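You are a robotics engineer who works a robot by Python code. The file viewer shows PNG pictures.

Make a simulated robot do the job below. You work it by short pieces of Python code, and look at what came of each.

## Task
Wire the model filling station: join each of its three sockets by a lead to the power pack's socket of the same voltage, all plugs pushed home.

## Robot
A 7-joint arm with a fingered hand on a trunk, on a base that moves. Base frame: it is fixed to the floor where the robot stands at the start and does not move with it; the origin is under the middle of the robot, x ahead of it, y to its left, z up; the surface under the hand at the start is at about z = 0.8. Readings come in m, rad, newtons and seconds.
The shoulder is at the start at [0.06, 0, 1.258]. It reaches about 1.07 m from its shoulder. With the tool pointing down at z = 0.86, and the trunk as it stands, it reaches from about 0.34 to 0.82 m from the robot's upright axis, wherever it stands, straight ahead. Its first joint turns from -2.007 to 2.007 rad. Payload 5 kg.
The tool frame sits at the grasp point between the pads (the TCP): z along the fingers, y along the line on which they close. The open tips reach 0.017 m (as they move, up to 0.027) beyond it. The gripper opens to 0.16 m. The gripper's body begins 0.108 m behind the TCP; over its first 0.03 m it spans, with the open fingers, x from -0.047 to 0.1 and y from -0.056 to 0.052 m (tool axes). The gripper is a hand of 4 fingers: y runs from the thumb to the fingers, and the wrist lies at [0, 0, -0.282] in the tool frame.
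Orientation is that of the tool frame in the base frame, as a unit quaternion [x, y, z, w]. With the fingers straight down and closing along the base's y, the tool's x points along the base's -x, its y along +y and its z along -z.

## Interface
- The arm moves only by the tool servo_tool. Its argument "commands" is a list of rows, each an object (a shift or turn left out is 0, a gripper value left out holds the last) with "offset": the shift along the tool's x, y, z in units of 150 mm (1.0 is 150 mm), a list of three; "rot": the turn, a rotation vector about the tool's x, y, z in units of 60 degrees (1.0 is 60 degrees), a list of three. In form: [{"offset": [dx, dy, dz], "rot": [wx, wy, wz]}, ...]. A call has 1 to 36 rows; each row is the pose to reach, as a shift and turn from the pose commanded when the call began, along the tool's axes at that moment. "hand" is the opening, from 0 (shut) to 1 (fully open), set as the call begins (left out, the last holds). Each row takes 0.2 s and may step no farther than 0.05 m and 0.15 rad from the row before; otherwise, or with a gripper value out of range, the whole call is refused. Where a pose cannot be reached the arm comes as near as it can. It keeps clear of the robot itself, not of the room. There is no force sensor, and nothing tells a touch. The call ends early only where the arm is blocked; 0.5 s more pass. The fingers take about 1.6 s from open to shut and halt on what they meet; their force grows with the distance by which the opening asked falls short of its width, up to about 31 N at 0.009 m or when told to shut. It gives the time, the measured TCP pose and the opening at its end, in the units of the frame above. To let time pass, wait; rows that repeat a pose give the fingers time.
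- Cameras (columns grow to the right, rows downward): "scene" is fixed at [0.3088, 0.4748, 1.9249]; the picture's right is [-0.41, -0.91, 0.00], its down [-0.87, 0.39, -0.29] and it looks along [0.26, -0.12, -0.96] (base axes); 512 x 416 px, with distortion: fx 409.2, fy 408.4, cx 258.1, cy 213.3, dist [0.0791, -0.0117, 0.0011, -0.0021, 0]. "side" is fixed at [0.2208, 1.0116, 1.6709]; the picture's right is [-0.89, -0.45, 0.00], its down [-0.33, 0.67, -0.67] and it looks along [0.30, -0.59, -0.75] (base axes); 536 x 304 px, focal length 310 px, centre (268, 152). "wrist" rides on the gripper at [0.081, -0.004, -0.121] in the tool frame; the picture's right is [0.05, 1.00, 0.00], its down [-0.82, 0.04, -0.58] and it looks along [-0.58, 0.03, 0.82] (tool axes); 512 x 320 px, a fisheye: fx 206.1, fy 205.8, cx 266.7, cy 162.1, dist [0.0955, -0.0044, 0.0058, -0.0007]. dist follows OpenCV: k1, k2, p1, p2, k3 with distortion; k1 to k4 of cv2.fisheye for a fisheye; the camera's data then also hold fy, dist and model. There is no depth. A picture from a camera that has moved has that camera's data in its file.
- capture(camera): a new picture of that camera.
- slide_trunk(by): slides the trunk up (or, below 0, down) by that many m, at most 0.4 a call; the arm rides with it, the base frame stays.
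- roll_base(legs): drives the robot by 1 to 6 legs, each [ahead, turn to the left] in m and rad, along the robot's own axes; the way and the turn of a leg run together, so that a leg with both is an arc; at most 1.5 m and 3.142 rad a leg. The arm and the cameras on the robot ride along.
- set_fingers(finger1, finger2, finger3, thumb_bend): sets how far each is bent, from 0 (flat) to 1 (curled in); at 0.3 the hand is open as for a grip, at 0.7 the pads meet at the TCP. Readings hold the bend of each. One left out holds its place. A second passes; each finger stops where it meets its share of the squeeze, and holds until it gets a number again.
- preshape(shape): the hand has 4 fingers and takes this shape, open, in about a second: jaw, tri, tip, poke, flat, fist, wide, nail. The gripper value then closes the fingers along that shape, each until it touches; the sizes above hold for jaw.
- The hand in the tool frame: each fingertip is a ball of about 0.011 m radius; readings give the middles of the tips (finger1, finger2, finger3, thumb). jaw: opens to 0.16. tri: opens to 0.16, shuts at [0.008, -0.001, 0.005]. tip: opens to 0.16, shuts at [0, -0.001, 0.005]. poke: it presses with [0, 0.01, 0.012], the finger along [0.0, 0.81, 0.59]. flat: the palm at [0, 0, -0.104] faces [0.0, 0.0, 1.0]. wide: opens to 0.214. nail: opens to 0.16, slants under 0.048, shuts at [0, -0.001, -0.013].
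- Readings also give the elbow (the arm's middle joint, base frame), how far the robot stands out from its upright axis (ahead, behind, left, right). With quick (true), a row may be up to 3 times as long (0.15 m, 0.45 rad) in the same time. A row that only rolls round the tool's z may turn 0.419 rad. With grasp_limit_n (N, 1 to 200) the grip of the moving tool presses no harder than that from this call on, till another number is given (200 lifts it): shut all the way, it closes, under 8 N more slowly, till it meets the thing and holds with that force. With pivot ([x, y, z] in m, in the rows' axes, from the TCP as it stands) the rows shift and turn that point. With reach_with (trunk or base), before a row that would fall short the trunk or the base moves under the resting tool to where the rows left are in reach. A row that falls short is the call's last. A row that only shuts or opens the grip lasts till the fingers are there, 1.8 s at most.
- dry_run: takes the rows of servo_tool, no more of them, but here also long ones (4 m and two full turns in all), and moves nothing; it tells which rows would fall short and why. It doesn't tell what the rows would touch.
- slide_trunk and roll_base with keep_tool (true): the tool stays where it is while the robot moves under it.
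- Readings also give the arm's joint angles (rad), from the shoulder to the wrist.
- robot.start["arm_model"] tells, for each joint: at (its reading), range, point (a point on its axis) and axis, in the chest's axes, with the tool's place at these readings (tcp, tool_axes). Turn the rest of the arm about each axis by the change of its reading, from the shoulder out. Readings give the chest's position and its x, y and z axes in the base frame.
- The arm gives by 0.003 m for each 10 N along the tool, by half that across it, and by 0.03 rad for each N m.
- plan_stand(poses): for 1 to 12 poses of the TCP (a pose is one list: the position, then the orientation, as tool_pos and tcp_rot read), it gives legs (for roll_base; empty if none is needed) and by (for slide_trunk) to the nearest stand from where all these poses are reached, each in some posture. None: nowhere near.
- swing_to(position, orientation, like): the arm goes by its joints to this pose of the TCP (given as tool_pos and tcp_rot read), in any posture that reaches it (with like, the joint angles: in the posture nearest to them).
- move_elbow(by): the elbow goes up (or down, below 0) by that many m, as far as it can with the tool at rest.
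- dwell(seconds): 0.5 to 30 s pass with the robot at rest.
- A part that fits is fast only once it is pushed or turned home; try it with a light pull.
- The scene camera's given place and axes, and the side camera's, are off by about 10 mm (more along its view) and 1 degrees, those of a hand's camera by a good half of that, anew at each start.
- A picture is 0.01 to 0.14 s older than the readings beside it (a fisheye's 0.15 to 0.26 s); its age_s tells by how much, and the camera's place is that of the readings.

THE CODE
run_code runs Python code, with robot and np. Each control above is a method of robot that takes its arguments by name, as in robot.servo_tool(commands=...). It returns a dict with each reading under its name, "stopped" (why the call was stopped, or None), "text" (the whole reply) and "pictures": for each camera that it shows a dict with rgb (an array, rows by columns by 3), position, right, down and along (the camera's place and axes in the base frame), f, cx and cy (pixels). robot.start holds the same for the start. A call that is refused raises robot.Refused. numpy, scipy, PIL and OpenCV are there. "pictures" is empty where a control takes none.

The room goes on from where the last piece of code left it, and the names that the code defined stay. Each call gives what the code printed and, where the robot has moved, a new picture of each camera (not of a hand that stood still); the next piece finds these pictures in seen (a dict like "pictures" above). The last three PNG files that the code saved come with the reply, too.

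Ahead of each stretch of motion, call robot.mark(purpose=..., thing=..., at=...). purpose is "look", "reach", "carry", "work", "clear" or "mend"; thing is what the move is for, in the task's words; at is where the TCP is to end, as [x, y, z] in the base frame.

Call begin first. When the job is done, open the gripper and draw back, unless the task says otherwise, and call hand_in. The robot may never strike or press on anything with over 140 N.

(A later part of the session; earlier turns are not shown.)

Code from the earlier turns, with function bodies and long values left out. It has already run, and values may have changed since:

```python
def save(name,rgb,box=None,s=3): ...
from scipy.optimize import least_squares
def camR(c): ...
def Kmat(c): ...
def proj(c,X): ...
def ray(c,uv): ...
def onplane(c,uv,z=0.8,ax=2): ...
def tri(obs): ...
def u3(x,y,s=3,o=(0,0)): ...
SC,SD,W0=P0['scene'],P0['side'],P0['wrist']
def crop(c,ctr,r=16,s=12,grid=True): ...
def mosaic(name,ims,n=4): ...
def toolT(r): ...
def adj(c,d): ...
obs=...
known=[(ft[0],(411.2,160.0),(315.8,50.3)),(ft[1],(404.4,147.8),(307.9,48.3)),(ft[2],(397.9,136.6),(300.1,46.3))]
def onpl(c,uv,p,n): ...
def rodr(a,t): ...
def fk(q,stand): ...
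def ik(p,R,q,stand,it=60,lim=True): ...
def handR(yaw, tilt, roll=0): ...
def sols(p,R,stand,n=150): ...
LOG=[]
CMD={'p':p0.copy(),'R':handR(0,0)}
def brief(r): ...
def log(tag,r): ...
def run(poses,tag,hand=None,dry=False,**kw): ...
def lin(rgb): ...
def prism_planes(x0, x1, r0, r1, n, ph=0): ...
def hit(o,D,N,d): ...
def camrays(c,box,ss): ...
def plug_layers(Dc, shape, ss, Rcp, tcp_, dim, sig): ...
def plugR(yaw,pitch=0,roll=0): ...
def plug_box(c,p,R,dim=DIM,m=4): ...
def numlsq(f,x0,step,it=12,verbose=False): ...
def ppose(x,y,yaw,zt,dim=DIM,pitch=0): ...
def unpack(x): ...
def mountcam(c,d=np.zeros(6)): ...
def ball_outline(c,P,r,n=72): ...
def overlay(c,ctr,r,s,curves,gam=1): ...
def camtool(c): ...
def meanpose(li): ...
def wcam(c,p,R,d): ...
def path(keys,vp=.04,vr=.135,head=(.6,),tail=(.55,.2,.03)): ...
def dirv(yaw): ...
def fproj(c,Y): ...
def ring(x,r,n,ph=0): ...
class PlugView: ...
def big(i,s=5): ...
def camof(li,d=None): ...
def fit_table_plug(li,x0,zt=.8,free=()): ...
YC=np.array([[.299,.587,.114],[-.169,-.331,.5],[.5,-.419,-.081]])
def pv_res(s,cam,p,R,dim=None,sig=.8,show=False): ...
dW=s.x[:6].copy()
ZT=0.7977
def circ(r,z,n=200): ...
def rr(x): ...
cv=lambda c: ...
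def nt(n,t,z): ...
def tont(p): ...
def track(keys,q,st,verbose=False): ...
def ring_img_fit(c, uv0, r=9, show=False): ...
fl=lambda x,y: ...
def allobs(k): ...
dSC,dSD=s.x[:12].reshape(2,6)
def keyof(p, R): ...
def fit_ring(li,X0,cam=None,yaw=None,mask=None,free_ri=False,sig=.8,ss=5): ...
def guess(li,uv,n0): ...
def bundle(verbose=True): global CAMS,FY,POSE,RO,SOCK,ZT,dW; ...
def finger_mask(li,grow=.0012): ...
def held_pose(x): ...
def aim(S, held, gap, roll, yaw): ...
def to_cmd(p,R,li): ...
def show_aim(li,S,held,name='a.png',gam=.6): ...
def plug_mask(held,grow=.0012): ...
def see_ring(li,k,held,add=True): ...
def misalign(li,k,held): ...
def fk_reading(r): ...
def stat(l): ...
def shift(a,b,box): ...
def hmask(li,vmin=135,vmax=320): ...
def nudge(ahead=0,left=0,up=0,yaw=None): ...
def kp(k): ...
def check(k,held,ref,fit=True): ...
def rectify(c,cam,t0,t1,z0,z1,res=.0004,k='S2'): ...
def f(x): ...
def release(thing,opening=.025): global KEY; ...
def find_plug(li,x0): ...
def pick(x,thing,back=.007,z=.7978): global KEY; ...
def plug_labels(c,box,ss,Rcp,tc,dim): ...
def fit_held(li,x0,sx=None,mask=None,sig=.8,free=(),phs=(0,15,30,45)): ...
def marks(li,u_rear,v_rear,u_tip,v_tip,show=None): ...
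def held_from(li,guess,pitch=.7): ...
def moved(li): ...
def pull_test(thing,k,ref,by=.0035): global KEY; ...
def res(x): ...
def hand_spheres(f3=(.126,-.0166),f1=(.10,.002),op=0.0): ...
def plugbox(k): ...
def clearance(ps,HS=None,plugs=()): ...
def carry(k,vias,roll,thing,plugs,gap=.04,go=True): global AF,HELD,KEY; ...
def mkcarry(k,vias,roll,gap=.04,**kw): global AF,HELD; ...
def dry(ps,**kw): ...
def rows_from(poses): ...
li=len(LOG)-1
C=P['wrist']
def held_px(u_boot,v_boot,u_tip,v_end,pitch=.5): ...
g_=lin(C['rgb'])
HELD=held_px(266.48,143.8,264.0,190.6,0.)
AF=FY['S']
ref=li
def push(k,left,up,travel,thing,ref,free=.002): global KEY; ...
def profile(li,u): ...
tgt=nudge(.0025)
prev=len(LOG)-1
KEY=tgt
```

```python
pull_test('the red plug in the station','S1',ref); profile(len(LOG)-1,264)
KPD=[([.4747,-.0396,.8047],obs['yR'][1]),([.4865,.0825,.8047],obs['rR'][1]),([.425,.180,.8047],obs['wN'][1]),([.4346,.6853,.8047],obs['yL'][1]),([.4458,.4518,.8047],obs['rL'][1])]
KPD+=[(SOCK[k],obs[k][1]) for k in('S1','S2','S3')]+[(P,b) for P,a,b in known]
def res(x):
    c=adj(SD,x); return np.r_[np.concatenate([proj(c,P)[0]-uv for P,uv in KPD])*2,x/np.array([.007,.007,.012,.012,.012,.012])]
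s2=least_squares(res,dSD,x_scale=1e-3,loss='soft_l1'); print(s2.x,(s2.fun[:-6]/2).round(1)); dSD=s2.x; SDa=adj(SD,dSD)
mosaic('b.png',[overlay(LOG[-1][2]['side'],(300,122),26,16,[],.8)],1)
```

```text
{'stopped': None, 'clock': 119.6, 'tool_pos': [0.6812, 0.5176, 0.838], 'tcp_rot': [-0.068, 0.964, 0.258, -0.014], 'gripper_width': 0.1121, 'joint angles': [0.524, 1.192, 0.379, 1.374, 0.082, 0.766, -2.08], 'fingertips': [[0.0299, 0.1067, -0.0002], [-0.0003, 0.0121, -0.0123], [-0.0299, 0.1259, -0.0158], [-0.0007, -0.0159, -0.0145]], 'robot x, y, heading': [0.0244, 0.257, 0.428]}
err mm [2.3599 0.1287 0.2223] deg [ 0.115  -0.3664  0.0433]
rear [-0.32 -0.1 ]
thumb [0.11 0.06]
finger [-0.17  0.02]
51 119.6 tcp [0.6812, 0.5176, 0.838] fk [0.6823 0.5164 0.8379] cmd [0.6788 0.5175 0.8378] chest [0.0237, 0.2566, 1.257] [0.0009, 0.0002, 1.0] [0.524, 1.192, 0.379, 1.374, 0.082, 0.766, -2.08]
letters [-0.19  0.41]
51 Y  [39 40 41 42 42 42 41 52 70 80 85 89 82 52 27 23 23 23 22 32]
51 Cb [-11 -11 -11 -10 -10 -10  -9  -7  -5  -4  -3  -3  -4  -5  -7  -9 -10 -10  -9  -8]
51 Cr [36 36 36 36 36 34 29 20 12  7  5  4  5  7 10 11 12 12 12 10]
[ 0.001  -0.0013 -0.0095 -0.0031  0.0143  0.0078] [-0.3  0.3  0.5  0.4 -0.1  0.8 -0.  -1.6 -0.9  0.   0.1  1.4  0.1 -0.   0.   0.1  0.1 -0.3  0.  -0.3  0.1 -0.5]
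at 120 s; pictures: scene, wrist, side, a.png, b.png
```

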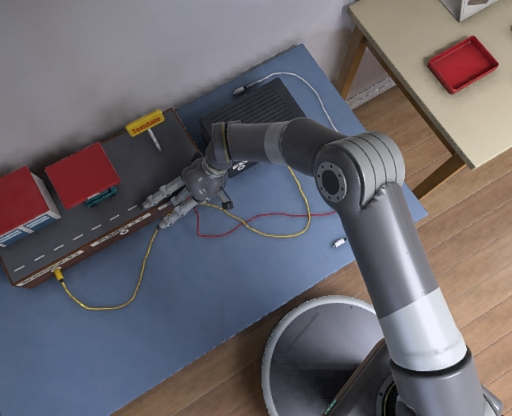

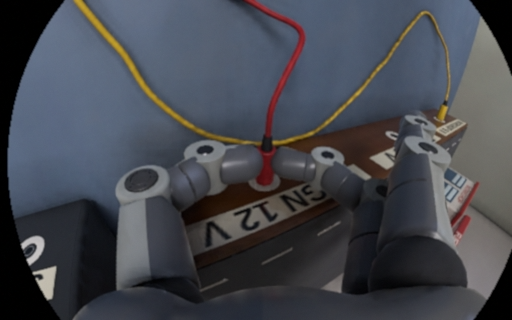

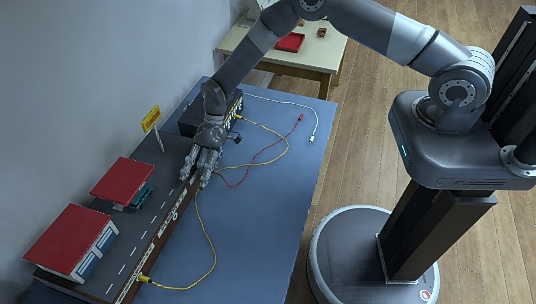

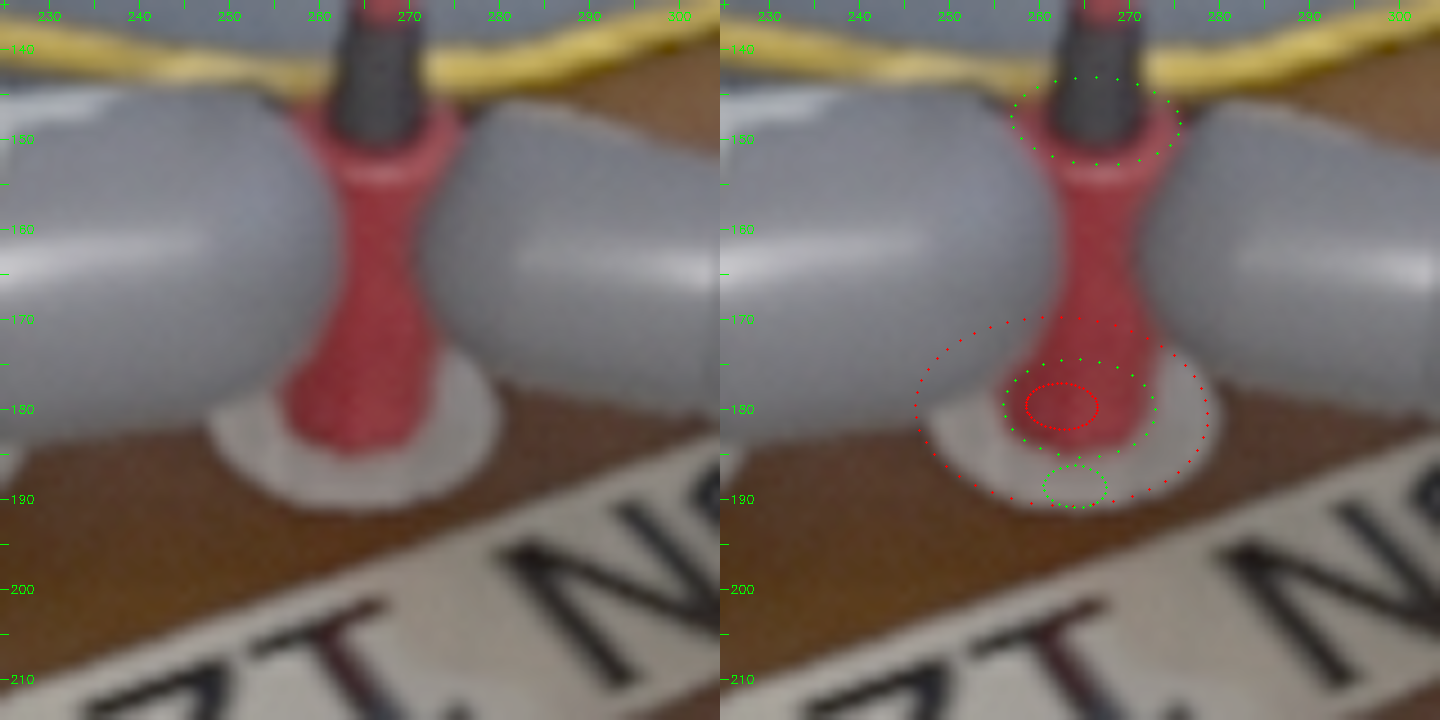

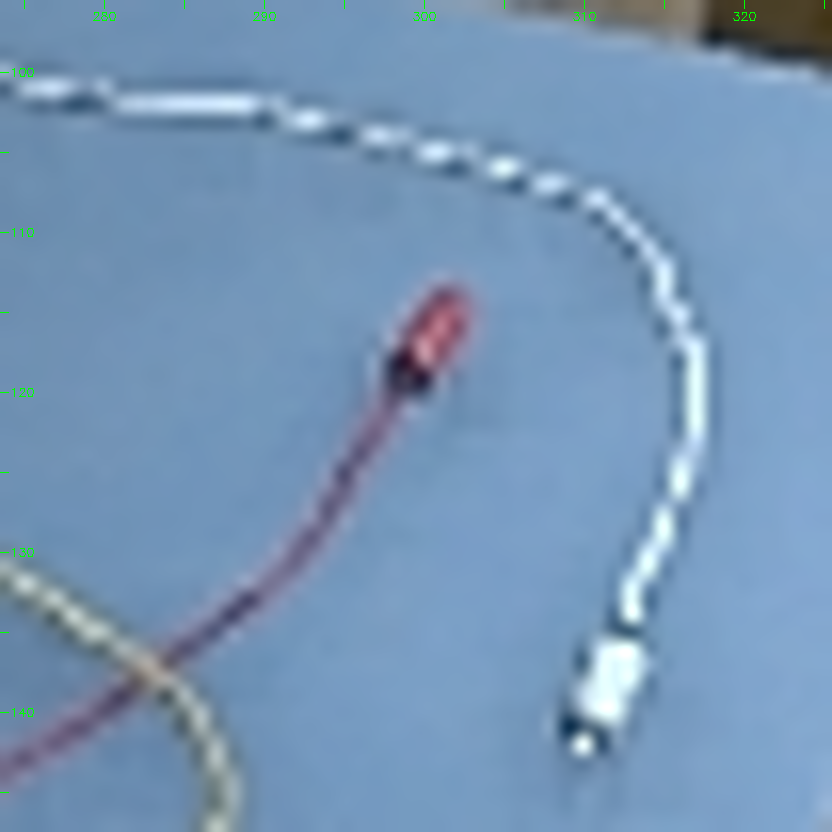

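```python
X=onplane(SDa,[(300.8,116.3),(298.9,119.0),(295.3,124.7),(302.2,113.8)],ZT+.0065); print(X,tont(X))
yw=np.degrees(np.arctan2(*(X[3]-X[1])[[1,0]])); print(yw,np.degrees(np.arctan2(*(X[3]-X[2])[[1,0]])))
xr=[X[0,0],X[0,1],yw]; g=np.r_[xr[:2],0]-dirv(yw)*.006
tgt=[g[0],g[1],.838,yw,0,0]
k1=release('red plug in the SIGN 12 V socket')
ps=path([KEY,k1,[*nt(.655,.34,.925),-15,0,15],[*nt(.555,.12,.915),-72,0,0],tgt],head=(.3,.6)); clearance(ps,hand_spheres(op=.009),['P3','S3','S1'])
assert dry(ps)
robot.mark(purpose='reach',thing='red lead, free plug',at=[float(g[0]),float(g[1]),0.798])
r=run(ps,'above rR'); KEY=tgt
li=len(LOG)-1; x,im=find_plug(li,xr); mosaic('a.png',[big(im,8)],1)
```

```text
[[0.5112 0.0766 0.8052]
 [0.5121 0.0956 0.8052]
 [0.5125 0.134  0.8052]
 [0.5117 0.0593 0.8052]] [[ 0.5168  0.0083  0.8052]
 [ 0.5202  0.027   0.8052]
 [ 0.5257  0.0651  0.8052]
 [ 0.515  -0.0089  0.8052]]
-90.67415657381238 -90.62565891678375
{'stopped': None, 'clock': 121.1, 'tool_pos': [0.6829, 0.5175, 0.8382], 'tcp_rot': [-0.068, 0.964, 0.257, -0.016], 'gripper_width': 0.0246, 'joint angles': [0.52, 1.196, 0.377, 1.367, 0.079, 0.775, -2.08], 'fingertips': [[0.0302, 0.1229, -0.013], [0.0001, 0.0226, -0.0125], [-0.0296, 0.1248, -0.0145], [0.0007, -0.0252, -0.0136]], 'robot x, y, heading': [0.0243, 0.2569, 0.43]}
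err mm [ 1.0857 -0.3642  0.4223] deg [-0.0107 -0.1532  0.1042]
{'pack': (np.float64(28.2), 0), 'station': (np.float64(8.0), 0), 'buildings': (np.float64(47.6), 0), 'sign': (np.float64(70.7), 0), 'table': (np.float64(26.0), 19), 'P3': (np.float64(82.5), 13), 'S3': (np.float64(272.5), 0), 'S1': (np.float64(9.8), 0)}
20 every row is in reach
{'stopped': None, 'clock': 125.6, 'tool_pos': [0.5088, 0.0821, 0.8385], 'tcp_rot': [0.711, 0.703, 0.002, -0.001], 'gripper_width': 0.0247, 'joint angles': [0.628, 0.876, -0.271, 1.974, 0.504, 0.429, -1.051], 'fingertips': [[0.0304, 0.1247, -0.0148], [0.0001, 0.0226, -0.0125], [-0.0296, 0.1248, -0.0145], [0.0007, -0.0252, -0.0136]], 'robot x, y, heading': [0.0242, 0.2569, 0.43]}
err mm [-2.4423 -0.4701  0.5   ] deg [ 0.2426 -0.0825  0.0258]
plug [  0.5117   0.0818 -91.4784] [0.518  0.0134] 5.9
at 126 s; pictures: scene, wrist, side, a.png
```

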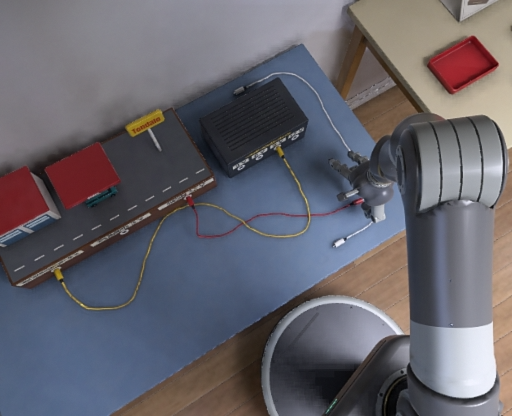

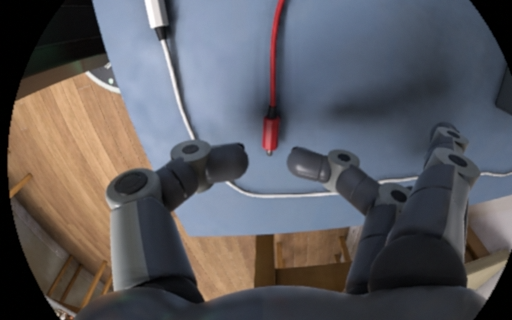

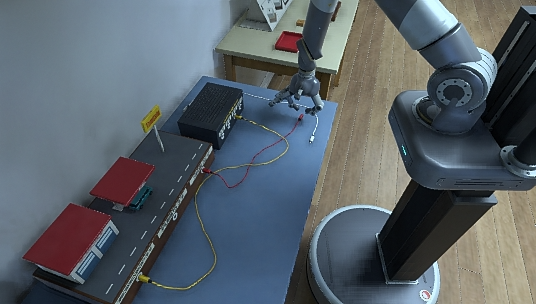

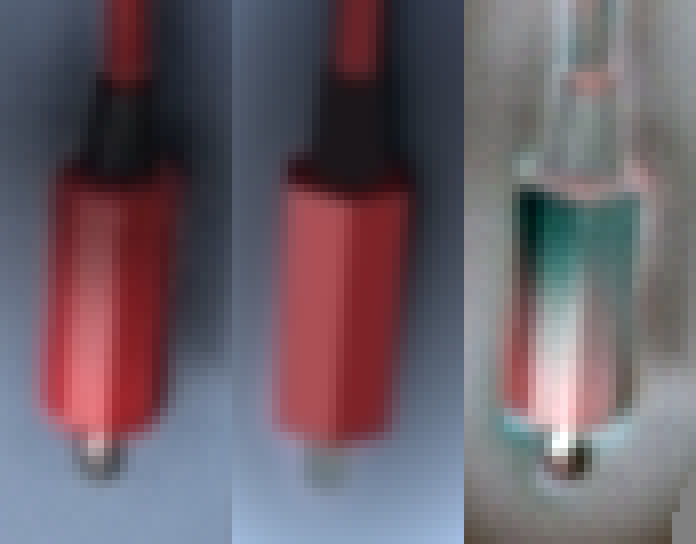

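```python
def carry(k,vias,roll,thing,plugs,gap=.04,**kw):
    global KEY
    ps,tgt=mkcarry(k,vias,roll,gap,**kw); clearance(ps[4:],hand_spheres(f3=(.096,.0045)),plugs); assert dry(ps)
    robot.mark(purpose='carry',thing=thing,at=[float(v) for v in SOCK[k]-dirv(AF)*.033])
    r=run(ps,'before '+k,grasp_limit_n=31); KEY=tgt
    ready(k,r)
def ready(k,r):
    if r['gripper_width']>.0047: r=run([kp(KEY)]*2,'firm',hand=0,grasp_limit_n=31)
    r=robot.set_fingers(finger3=0.0); brief(r); print(r['bend']); P=log('before %s f3'%k,r)
    save('b.png',P['wrist']['rgb'][::-1,::-1],s=3); show_aim(len(LOG)-1,SOCK[k],HELD)
x[1]+=.0005
pick(x,'red lead, free plug',back=.006)
A=LOG[-2][2]['wrist']; B=LOG[-1][2]['wrist']
mosaic('c.png',[overlay(A,(265,165),40,9,[],.6),overlay(B,(265,165),40,9,[],.6)],2)
vias=[[*nt(.56,.035,.875),-58,0,6],[*nt(.635,.06,.875),-15,0,24]]
ps,tgt=mkcarry('P4',vias,32); clearance(ps[4:],hand_spheres(f3=(.096,.0045)),['P3','S1']); dry(ps)
```

```text
{'stopped': None, 'clock': 126.8, 'tool_pos': [0.5123, 0.0886, 0.7994], 'tcp_rot': [0.714, 0.7, 0.002, -0.001], 'gripper_width': 0.0255, 'joint angles': [0.656, 0.969, -0.22, 1.932, 0.548, 0.361, -1.038], 'fingertips': [[0.0304, 0.1247, -0.0148], [0.0001, 0.0226, -0.0125], [-0.0296, 0.1248, -0.0145], [0.0007, -0.0252, -0.0136]], 'robot x, y, heading': [0.0243, 0.2569, 0.43]}
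err mm [-0.9136  0.0394  1.6   ] deg [ 0.242  -0.0842  0.3438]
{'stopped': None, 'clock': 127.5, 'tool_pos': [0.5118, 0.0886, 0.7992], 'tcp_rot': [0.714, 0.7, 0.002, -0.001], 'gripper_width': 0.0152, 'joint angles': [0.656, 0.969, -0.22, 1.932, 0.548, 0.361, -1.038], 'fingertips': [[0.0304, 0.1247, -0.0148], [-0.0004, 0.0159, -0.0123], [-0.0296, 0.1248, -0.0145], [0.0, -0.0206, -0.0141]], 'robot x, y, heading': [0.0242, 0.2569, 0.43]}
err mm [-1.4136  0.0394  1.4   ] deg [ 0.242  -0.0842  0.3438]
{'pack': (np.float64(19.1), 16), 'station': (np.float64(158.0), 16), 'buildings': (np.float64(343.4), 16), 'sign': (np.float64(250.8), 16), 'table': (np.float64(19.1), 0), 'P3': (np.float64(31.4), 16), 'S1': (np.float64(245.8), 16)}
21 every row is in reach
at 128 s; pictures: scene, wrist, side, c.png
```

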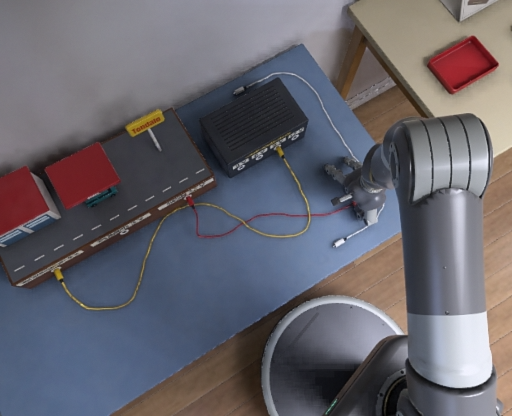

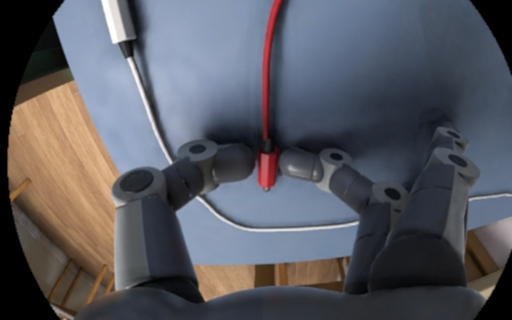

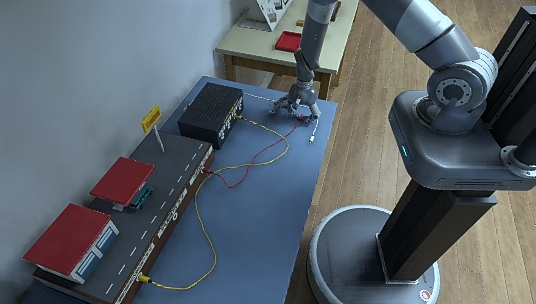

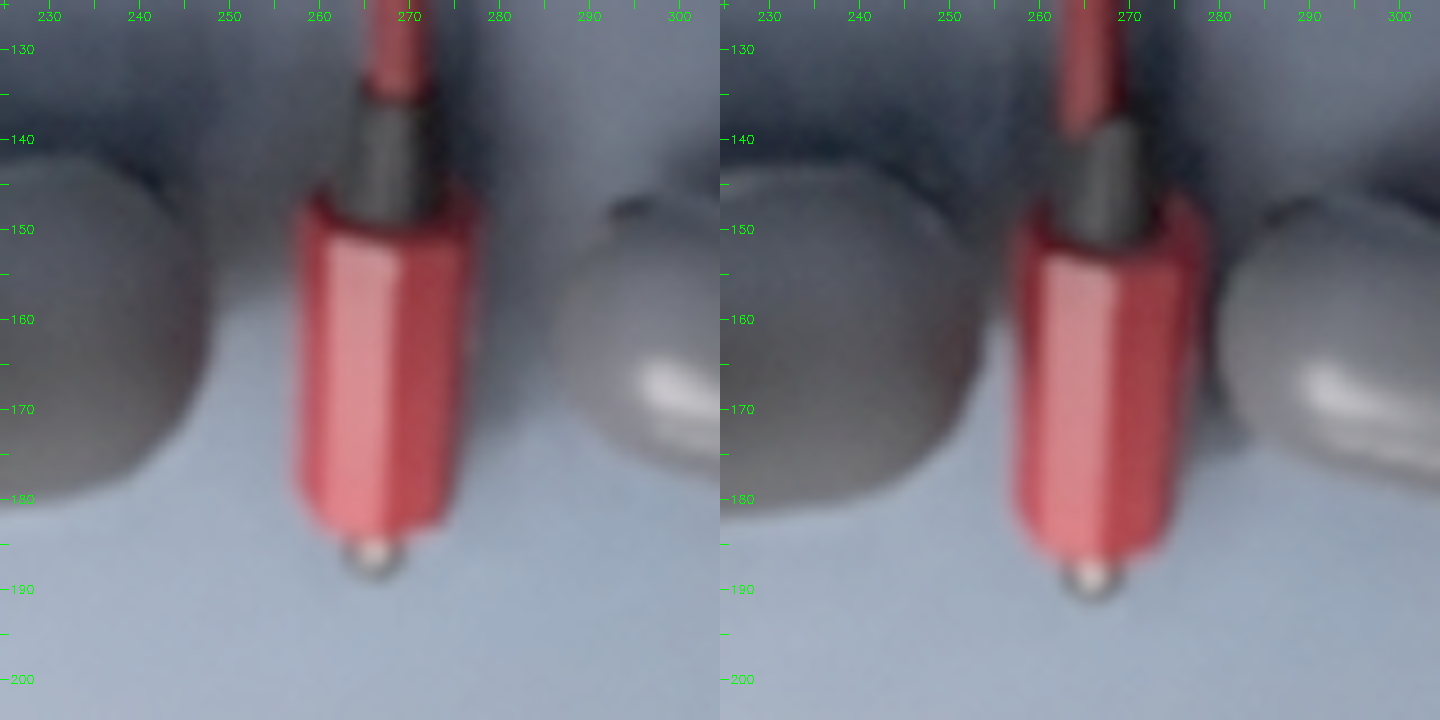

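```python
import inspect
carry('P4',vias,32,'red plug to the 12 V socket of the power pack',['P3','S1'])
```

```text
{'pack': (np.float64(19.1), 16), 'station': (np.float64(158.0), 16), 'buildings': (np.float64(343.4), 16), 'sign': (np.float64(250.8), 16), 'table': (np.float64(19.1), 0), 'P3': (np.float64(31.4), 16), 'S1': (np.float64(245.8), 16)}
21 every row is in reach
{'stopped': None, 'clock': 132.4, 'tool_pos': [0.6896, 0.1655, 0.8393], 'tcp_rot': [-0.061, 0.96, 0.274, -0.012], 'gripper_width': 0.0056, 'joint angles': [1.028, 1.306, 0.372, 1.108, -0.218, 1.244, -2.564], 'fingertips': [[0.0296, 0.0987, 0.0031], [-0.0002, 0.0121, -0.0124], [-0.0292, 0.0946, 0.0039], [0.0004, -0.0165, -0.0159]], 'robot x, y, heading': [0.0242, 0.2569, 0.43]}
err mm [-0.2383 -0.8722  2.0995] deg [-0.178  -0.0239 -0.2853]
{'stopped': None, 'clock': 132.9, 'tool_pos': [0.6898, 0.1654, 0.8391], 'tcp_rot': [-0.061, 0.96, 0.274, -0.012], 'gripper_width': 0.0056, 'joint angles': [1.028, 1.306, 0.372, 1.107, -0.218, 1.244, -2.562], 'fingertips': [[0.0296, 0.0987, 0.0031], [-0.0002, 0.0121, -0.0124], [-0.0292, 0.0946, 0.0039], [0.0004, -0.0165, -0.0159]], 'robot x, y, heading': [0.0243, 0.2569, 0.43]}
err mm [-0.0383 -0.9722  1.8995] deg [-0.178  -0.0239 -0.2853]
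{'stopped': None, 'clock': 133.9, 'tool_pos': [0.6898, 0.1653, 0.8391], 'tcp_rot': [-0.061, 0.96, 0.274, -0.012], 'gripper_width': 0.104, 'joint angles': [1.028, 1.306, 0.372, 1.107, -0.218, 1.244, -2.562], 'fingertips': [[0.0299, 0.0971, 0.0033], [-0.0002, 0.0121, -0.0124], [-0.0299, 0.1248, -0.015], [0.0004, -0.0165, -0.0159]], 'robot x, y, heading': [0.0242, 0.2569, 0.43]}
[0.25, 0.74, 0.01, 0.87]
at 134 s; pictures: scene, wrist, side, b.png, a.png
```

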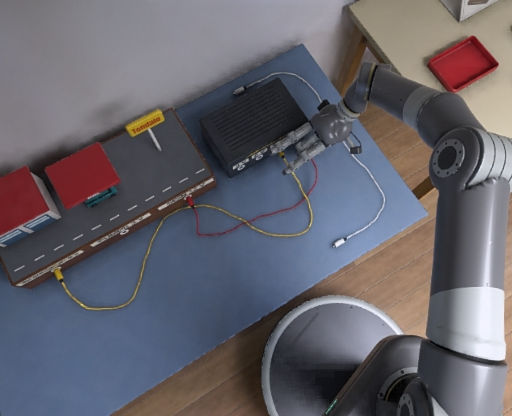

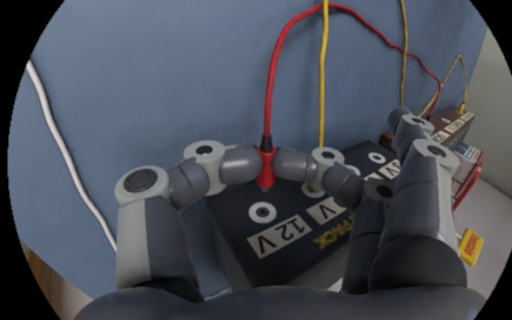

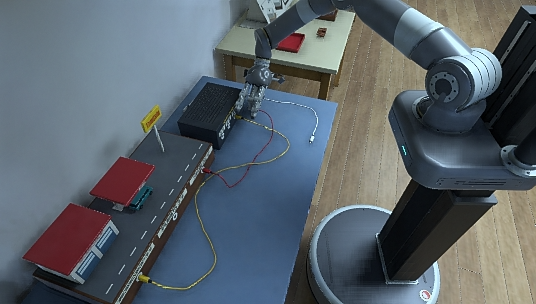

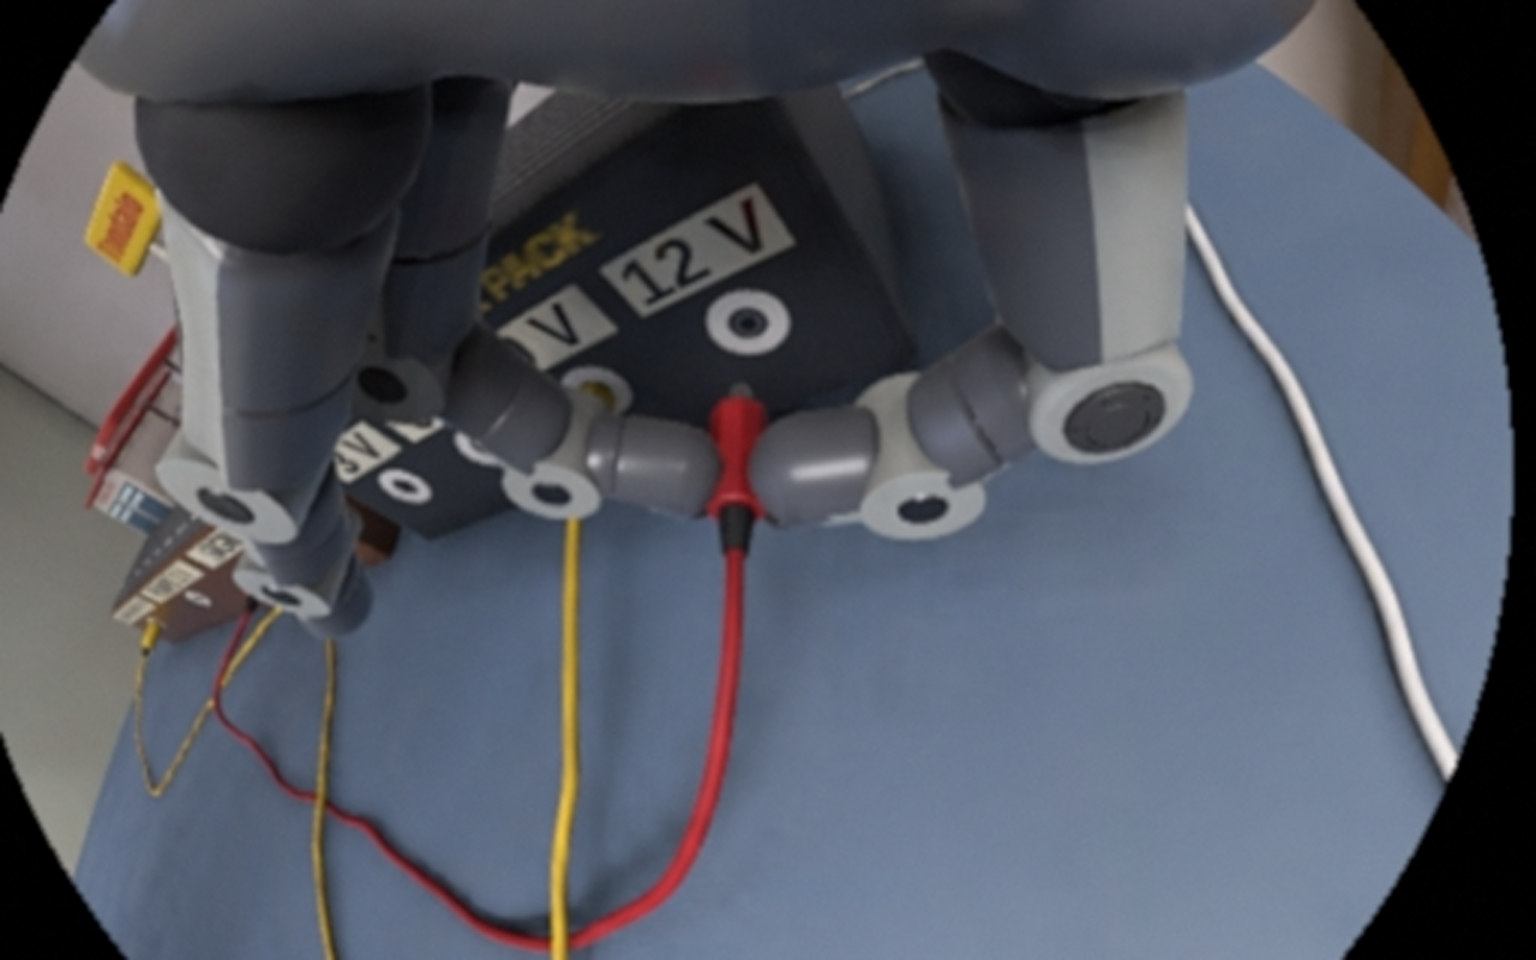

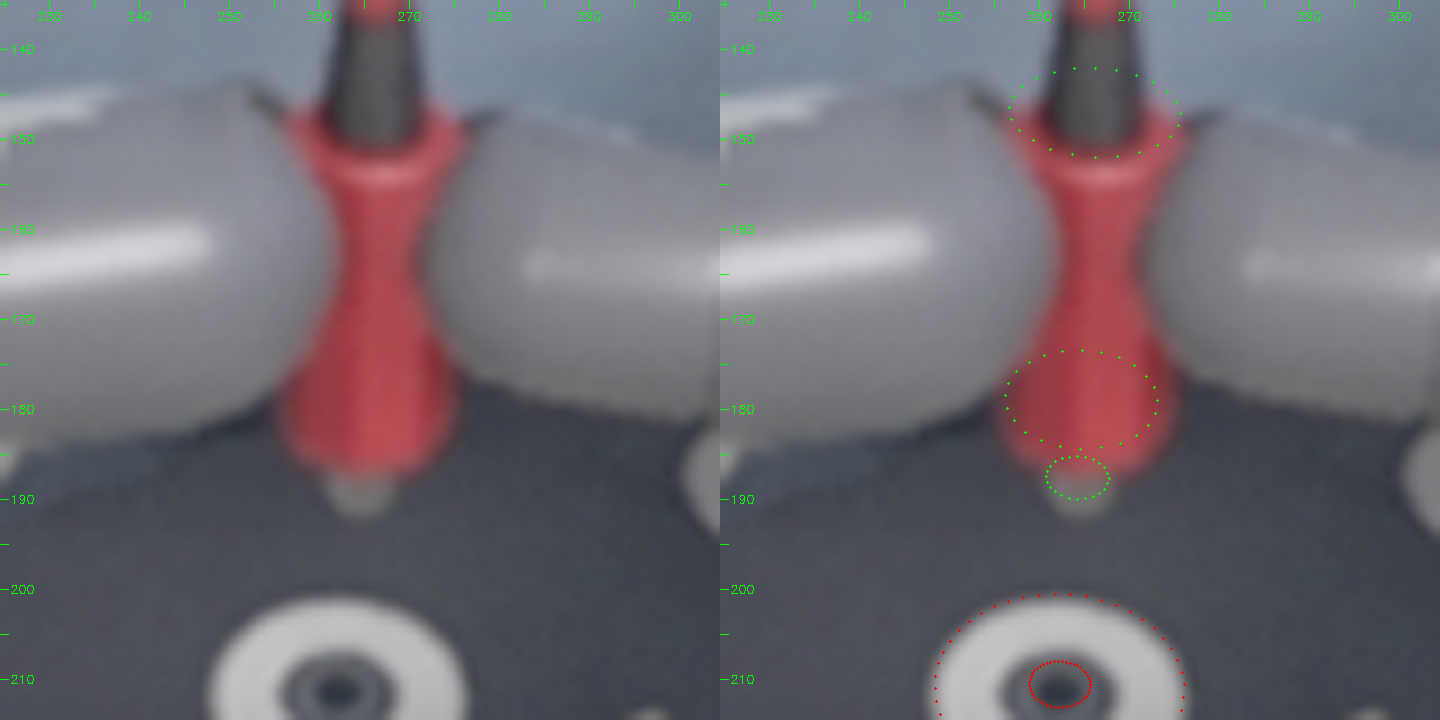

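```python
li=len(LOG)-1
profile(li,265)
HELD=held_px(266.0,143,264.5,192.0,pitch=.3)
see_ring(li,'P4',HELD); bundle(False); print(SOCK['P4'],FY); misalign(li,'P4',HELD)
show_aim(li,SOCK['P4'],HELD)
for l,(t,r,P) in enumerate(LOG):
    if 'before' in t: print(l,t,r['gripper_width'],r['fingertips'][1],r['fingertips'][3])
```

```text
58 Y  [63 63 64 65 65 65 66 65 65 65 65 65 66 61 46 38 36 36 37 37]
58 Cb [-15 -15 -15 -16 -16 -16 -16 -15 -12  -9  -5  -2   0   1   2   3   4   4   4   4]
58 Cr [52 53 54 54 54 54 54 51 42 28 14  5  2  0 -1 -1 -1 -1 -2 -2]
held [-0.0234 -0.0008 -0.0033 -0.6832  0.3   ]
P4 [262.1854 211.7091] [0.7667 0.0703 0.8398] 0.0122775978877586 [0.7666 0.0703 0.8399] 2.1
[0.7509 0.1718 0.8388] {'S': np.float64(7.635237555219676), 'P': np.float64(7.815203453991454)}
front face rel. socket (ahead,left,up) mm [-38.1311  -0.3774   2.6733] pin tip [-29.1318  -0.3745   2.7838] axis deg [0.0181 0.7039]
11 before S3 0.0057 [-0.0001, 0.0118, -0.0117] [0.0007, -0.0163, -0.0152]
12 before S3 f3 0.1109 [-0.0001, 0.0118, -0.0117] [0.0007, -0.0163, -0.0152]
34 before P3 0.0024 [-0.0007, 0.0107, -0.0121] [-0.0004, -0.016, -0.014]
35 before P3 f3 0.1089 [-0.0007, 0.0107, -0.0121] [-0.0004, -0.016, -0.014]
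44 before S1 0.0054 [0.0001, 0.0111, -0.0126] [-0.0006, -0.0171, -0.0155]
45 before S1 f3 0.1021 [0.0001, 0.0111, -0.0126] [-0.0006, -0.0171, -0.0155]
47 before S1 f3 b 0.1121 [-0.0003, 0.0121, -0.0123] [-0.0007, -0.0159, -0.0145]
56 before P4 0.0056 [-0.0002, 0.0121, -0.0124] [0.0004, -0.0165, -0.0159]
58 before P4 f3 0.104 [-0.0002, 0.0121, -0.0124] [0.0004, -0.0165, -0.0159]
at 134 s; pictures: a.png
```

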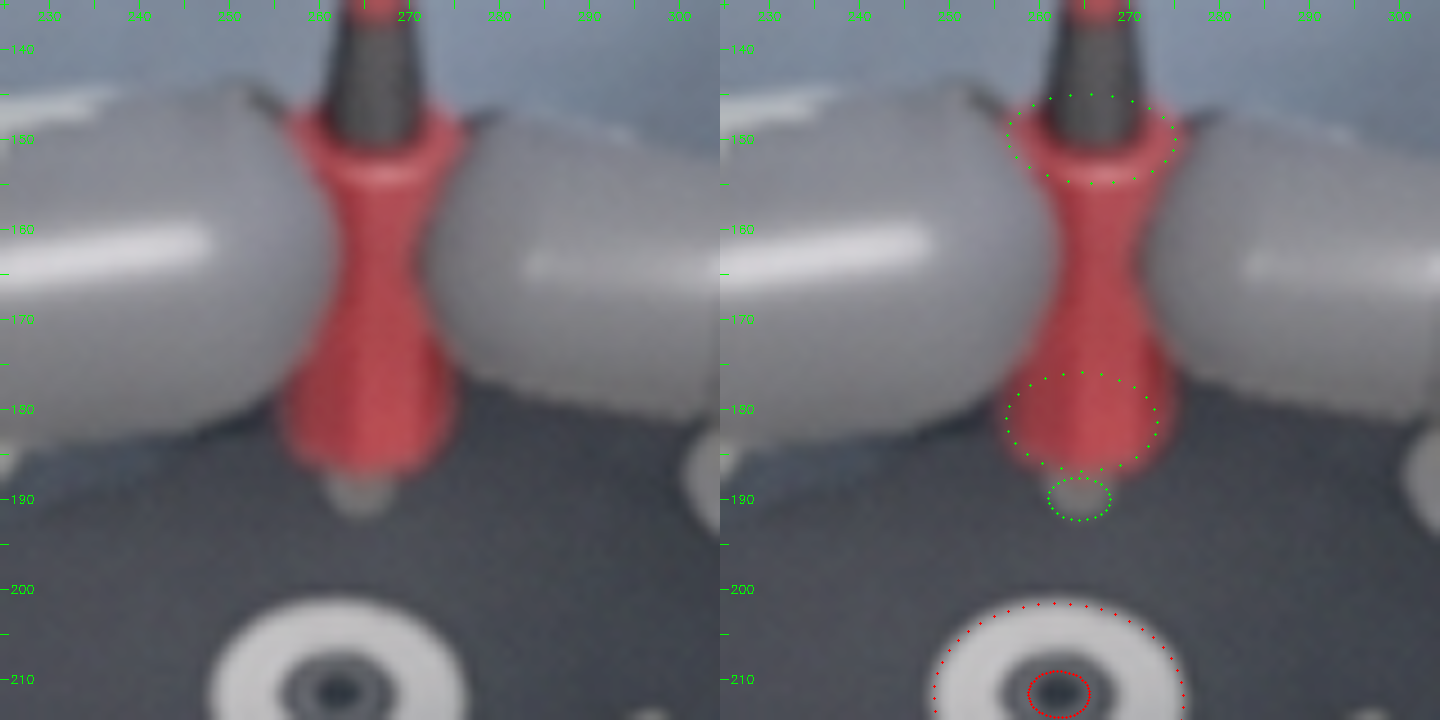

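```python
H2=HELD.copy(); H2[4]=1.0
tgt=to_cmd(*aim(SOCK['P4'],H2,.013,32,AF),li); print(tgt)
fin=to_cmd(*aim(SOCK['P4'],H2,0,32,AF),li)
clearance([kp(fin)],hand_spheres(),['P3'])
ps=path([KEY,tgt],vp=.012,head=(),tail=(.5,.15,.02))
robot.mark(purpose='carry',thing='red plug to the 12 V socket of the power pack',at=[float(v) for v in tgt[:3]])
run(ps,'at P4'); KEY=tgt; ref=li; check('P4',HELD,ref)
```

```text
[np.float64(0.7146747362599412), np.float64(0.1703625730616259), np.float64(0.8345753010537794), np.float64(7.239767040802676), np.float64(0.5688425480916379), np.float64(32.06238903411073)]
{'pack': (np.float64(4.8), 0), 'station': (np.float64(144.3), 0), 'buildings': (np.float64(320.7), 0), 'sign': (np.float64(217.3), 0), 'table': (np.float64(18.3), 0), 'P3': (np.float64(24.9), 0)}
{'stopped': None, 'clock': 135.9, 'tool_pos': [0.7147, 0.1706, 0.8341], 'tcp_rot': [-0.061, 0.96, 0.274, -0.012], 'gripper_width': 0.104, 'joint angles': [0.984, 1.365, 0.367, 0.977, -0.239, 1.312, -2.562], 'fingertips': [[0.0299, 0.0971, 0.0033], [-0.0002, 0.0121, -0.0124], [-0.03, 0.1259, -0.0162], [0.0004, -0.0165, -0.0159]], 'robot x, y, heading': [0.0242, 0.2569, 0.43]}
err mm [ 0.0253  0.2374 -0.4753] deg [-0.2257 -0.1414  0.1619]
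P4 [264.0458 194.8768] [0.767  0.0707 0.8376] 0.012387203442945648 [0.766  0.0701 0.8385] 2.7
front face rel. socket (ahead,left,up) mm [-12.8585   1.0068  -1.4015] pin tip [-3.8592  1.0242 -1.2923] axis deg [0.111  0.6954]
rear [-0.15 -0.06]
thumb [-0.01  0.  ]
finger [0.06 0.02]
59 135.9 tcp [0.7147, 0.1706, 0.8341] fk [0.714  0.1702 0.836 ] cmd [0.7147 0.1704 0.8346] chest [0.0223, 0.2574, 1.2583] [0.0001, -0.0001, 1.0] [0.984, 1.365, 0.367, 0.977, -0.239, 1.312, -2.562]
at 136 s; pictures: scene, wrist, side, a.png
```

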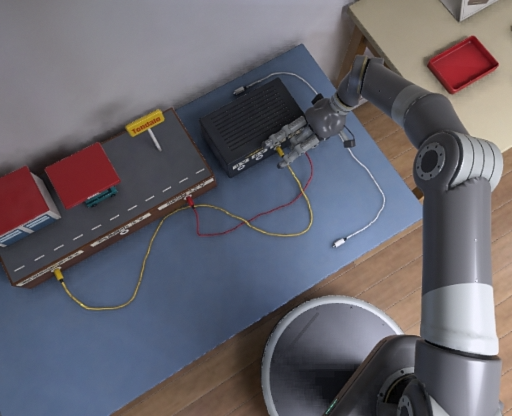

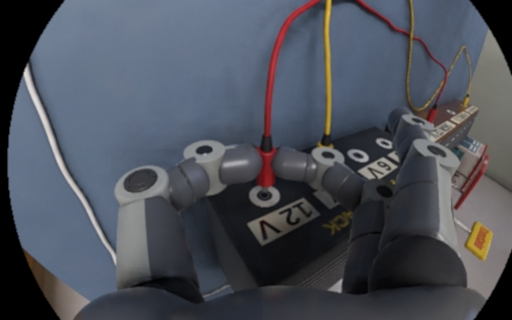

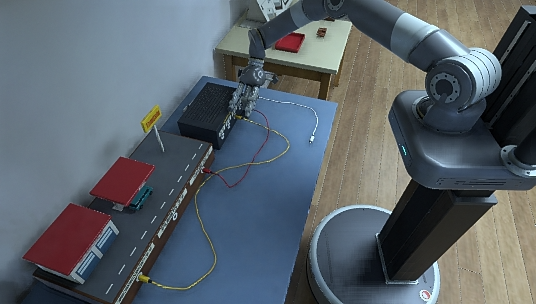

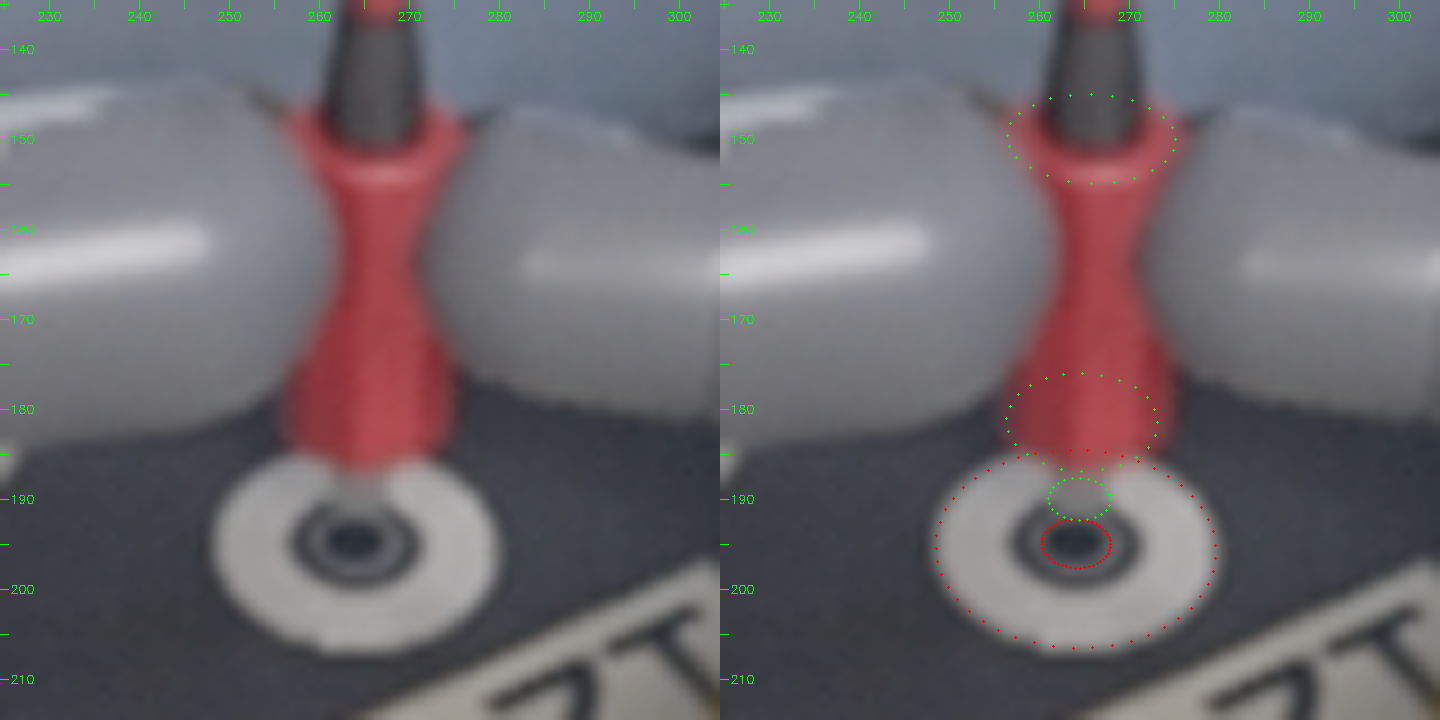

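```python
push('P4',-.0009,.0012,.018,'push the red plug home in the 12 V socket of the power pack',ref)
profile(len(LOG)-1,264)
```

```text
{'stopped': None, 'clock': 138.2, 'tool_pos': [0.7302, 0.1716, 0.8359], 'tcp_rot': [-0.06, 0.96, 0.274, -0.012], 'gripper_width': 0.1038, 'joint angles': [0.955, 1.407, 0.361, 0.876, -0.258, 1.379, -2.569], 'fingertips': [[0.0299, 0.0971, 0.0033], [0.0, 0.0126, -0.0115], [-0.03, 0.1259, -0.0162], [0.0004, -0.0165, -0.0159]], 'robot x, y, heading': [0.0242, 0.2569, 0.43]}
err mm [-2.4315 -0.3001  0.1247] deg [-0.2272 -0.1098  0.052 ]
rear [-0.37 -1.68]
thumb [0.35 0.05]
finger [-0.05  0.03]
60 138.2 tcp [0.7302, 0.1716, 0.8359] fk [0.7293 0.1715 0.835 ] cmd [0.7326 0.1719 0.8358] chest [0.0222, 0.2573, 1.2562] [-0.0007, -0.0001, 1.0] [0.955, 1.407, 0.361, 0.876, -0.258, 1.379, -2.569]
pack [0.17 0.1 ] pack back [-0.1  -0.11] station [ 0.02 -0.06] [-0.04  0.02]
60 Y  [ 49  50  51  52  53  53  50  42  52  81 102 109 111 116 110  69  31  25  27  27]
60 Cb [-12 -12 -12 -13 -13 -12 -10  -7  -4  -2  -2  -2  -3  -2  -2  -1   0   1   1   1]
60 Cr [42 42 42 43 43 40 33 22 11  5  3  3  3  3  3  2  1  1  1  1]
at 138 s; pictures: scene, wrist, side, a.png
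```

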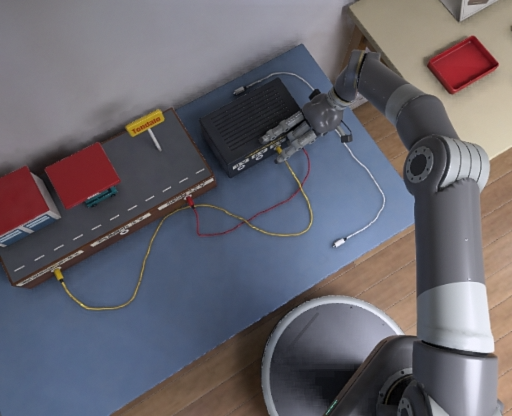

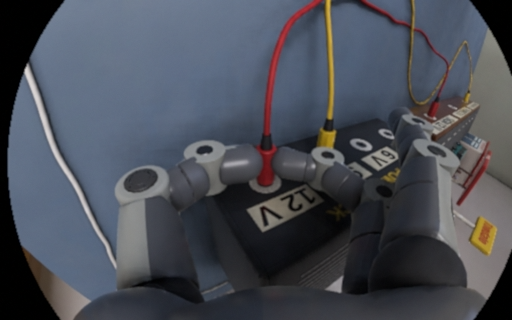

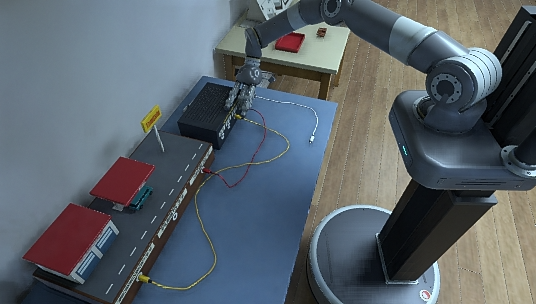

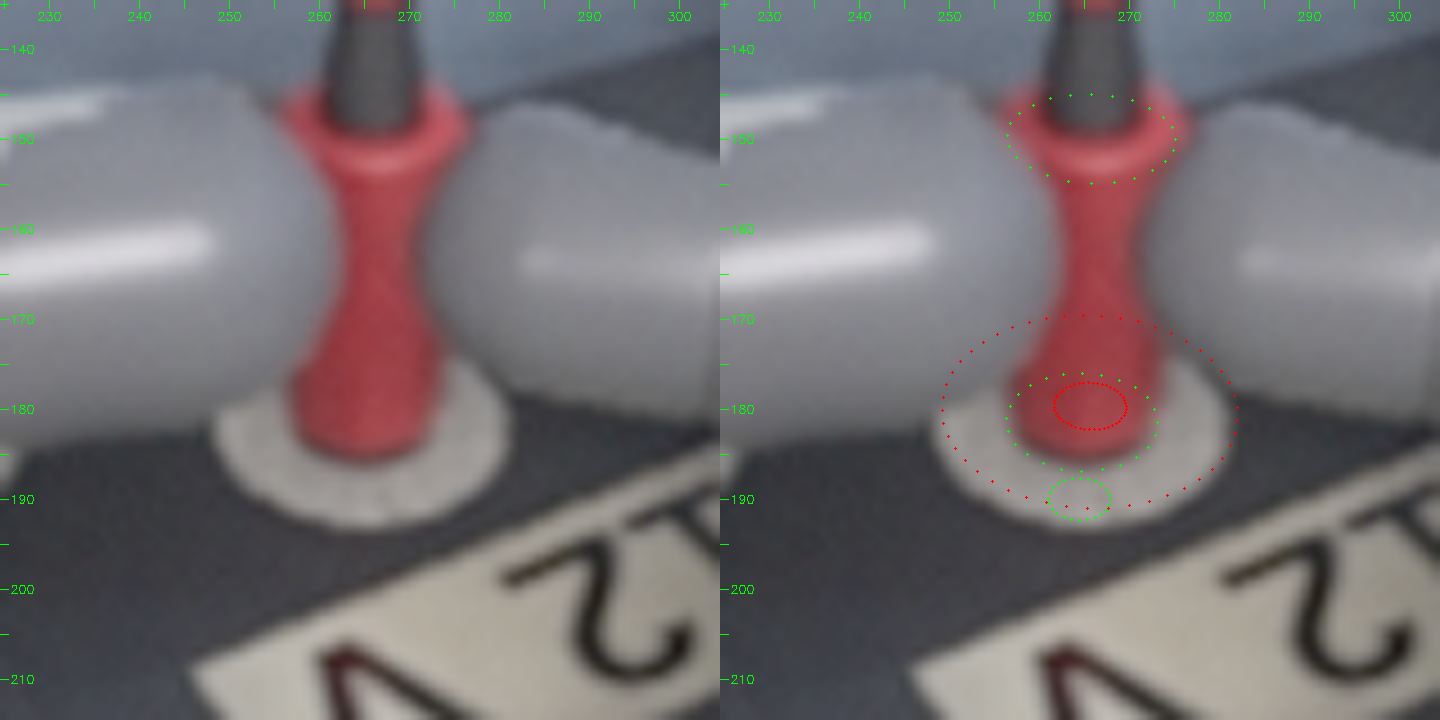

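```python
prev=len(LOG)-1
tgt=nudge(.0035)
robot.mark(purpose='work',thing='press the red plug home in the 12 V socket of the power pack',at=[float(v) for v in nudge(-.001)[:3]])
run(path([KEY,tgt],vp=.002,head=(),tail=(.5,.1,.02)),'in P4 b'); KEY=tgt
check('P4',HELD,ref,fit=False); moved(len(LOG)-1); profile(len(LOG)-1,264)
print('letters',shift(LOG[prev][2]['wrist'],LOG[-1][2]['wrist'],(250,198,310,230)))
```

```text
{'stopped': None, 'clock': 139.3, 'tool_pos': [0.7305, 0.1715, 0.8371], 'tcp_rot': [-0.059, 0.96, 0.275, -0.013], 'gripper_width': 0.1037, 'joint angles': [0.949, 1.414, 0.36, 0.862, -0.262, 1.388, -2.567], 'fingertips': [[0.0299, 0.0971, 0.0033], [0.0, 0.0126, -0.0115], [-0.03, 0.1259, -0.0162], [0.0004, -0.0165, -0.0159]], 'robot x, y, heading': [0.0241, 0.2569, 0.428]}
err mm [-5.5995 -0.8725  1.3247] deg [-0.1255  0.0385 -0.0277]
rear [-0.28 -2.62]
thumb [0.4  0.09]
finger [-0.    0.02]
61 139.3 tcp [0.7305, 0.1715, 0.8371] fk [0.7307 0.1726 0.8364] cmd [0.7361 0.1724 0.8358] chest [0.0218, 0.2572, 1.2581] [-0.0012, -0.0002, 1.0] [0.949, 1.414, 0.36, 0.862, -0.262, 1.388, -2.567]
pack [0.15 0.15] pack back [-0.1 -0.1] station [ 0.01 -0.06] [-0.03  0.02]
61 Y  [44 46 48 48 46 44 57 81 93 97 99 94 73 38 23 24 26 26 26 25]
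61 Cb [-11 -12 -12 -12 -11 -10  -8  -5  -3  -3  -2  -2  -2  -1   0   1   1   1   1   0]
61 Cr [39 40 40 39 38 33 24 14  7  4  3  2  1  0 -1 -1 -1 -2 -1 -1]
letters [ 0.02 -2.25]
at 139 s; pictures: scene, wrist, side, a.png
```

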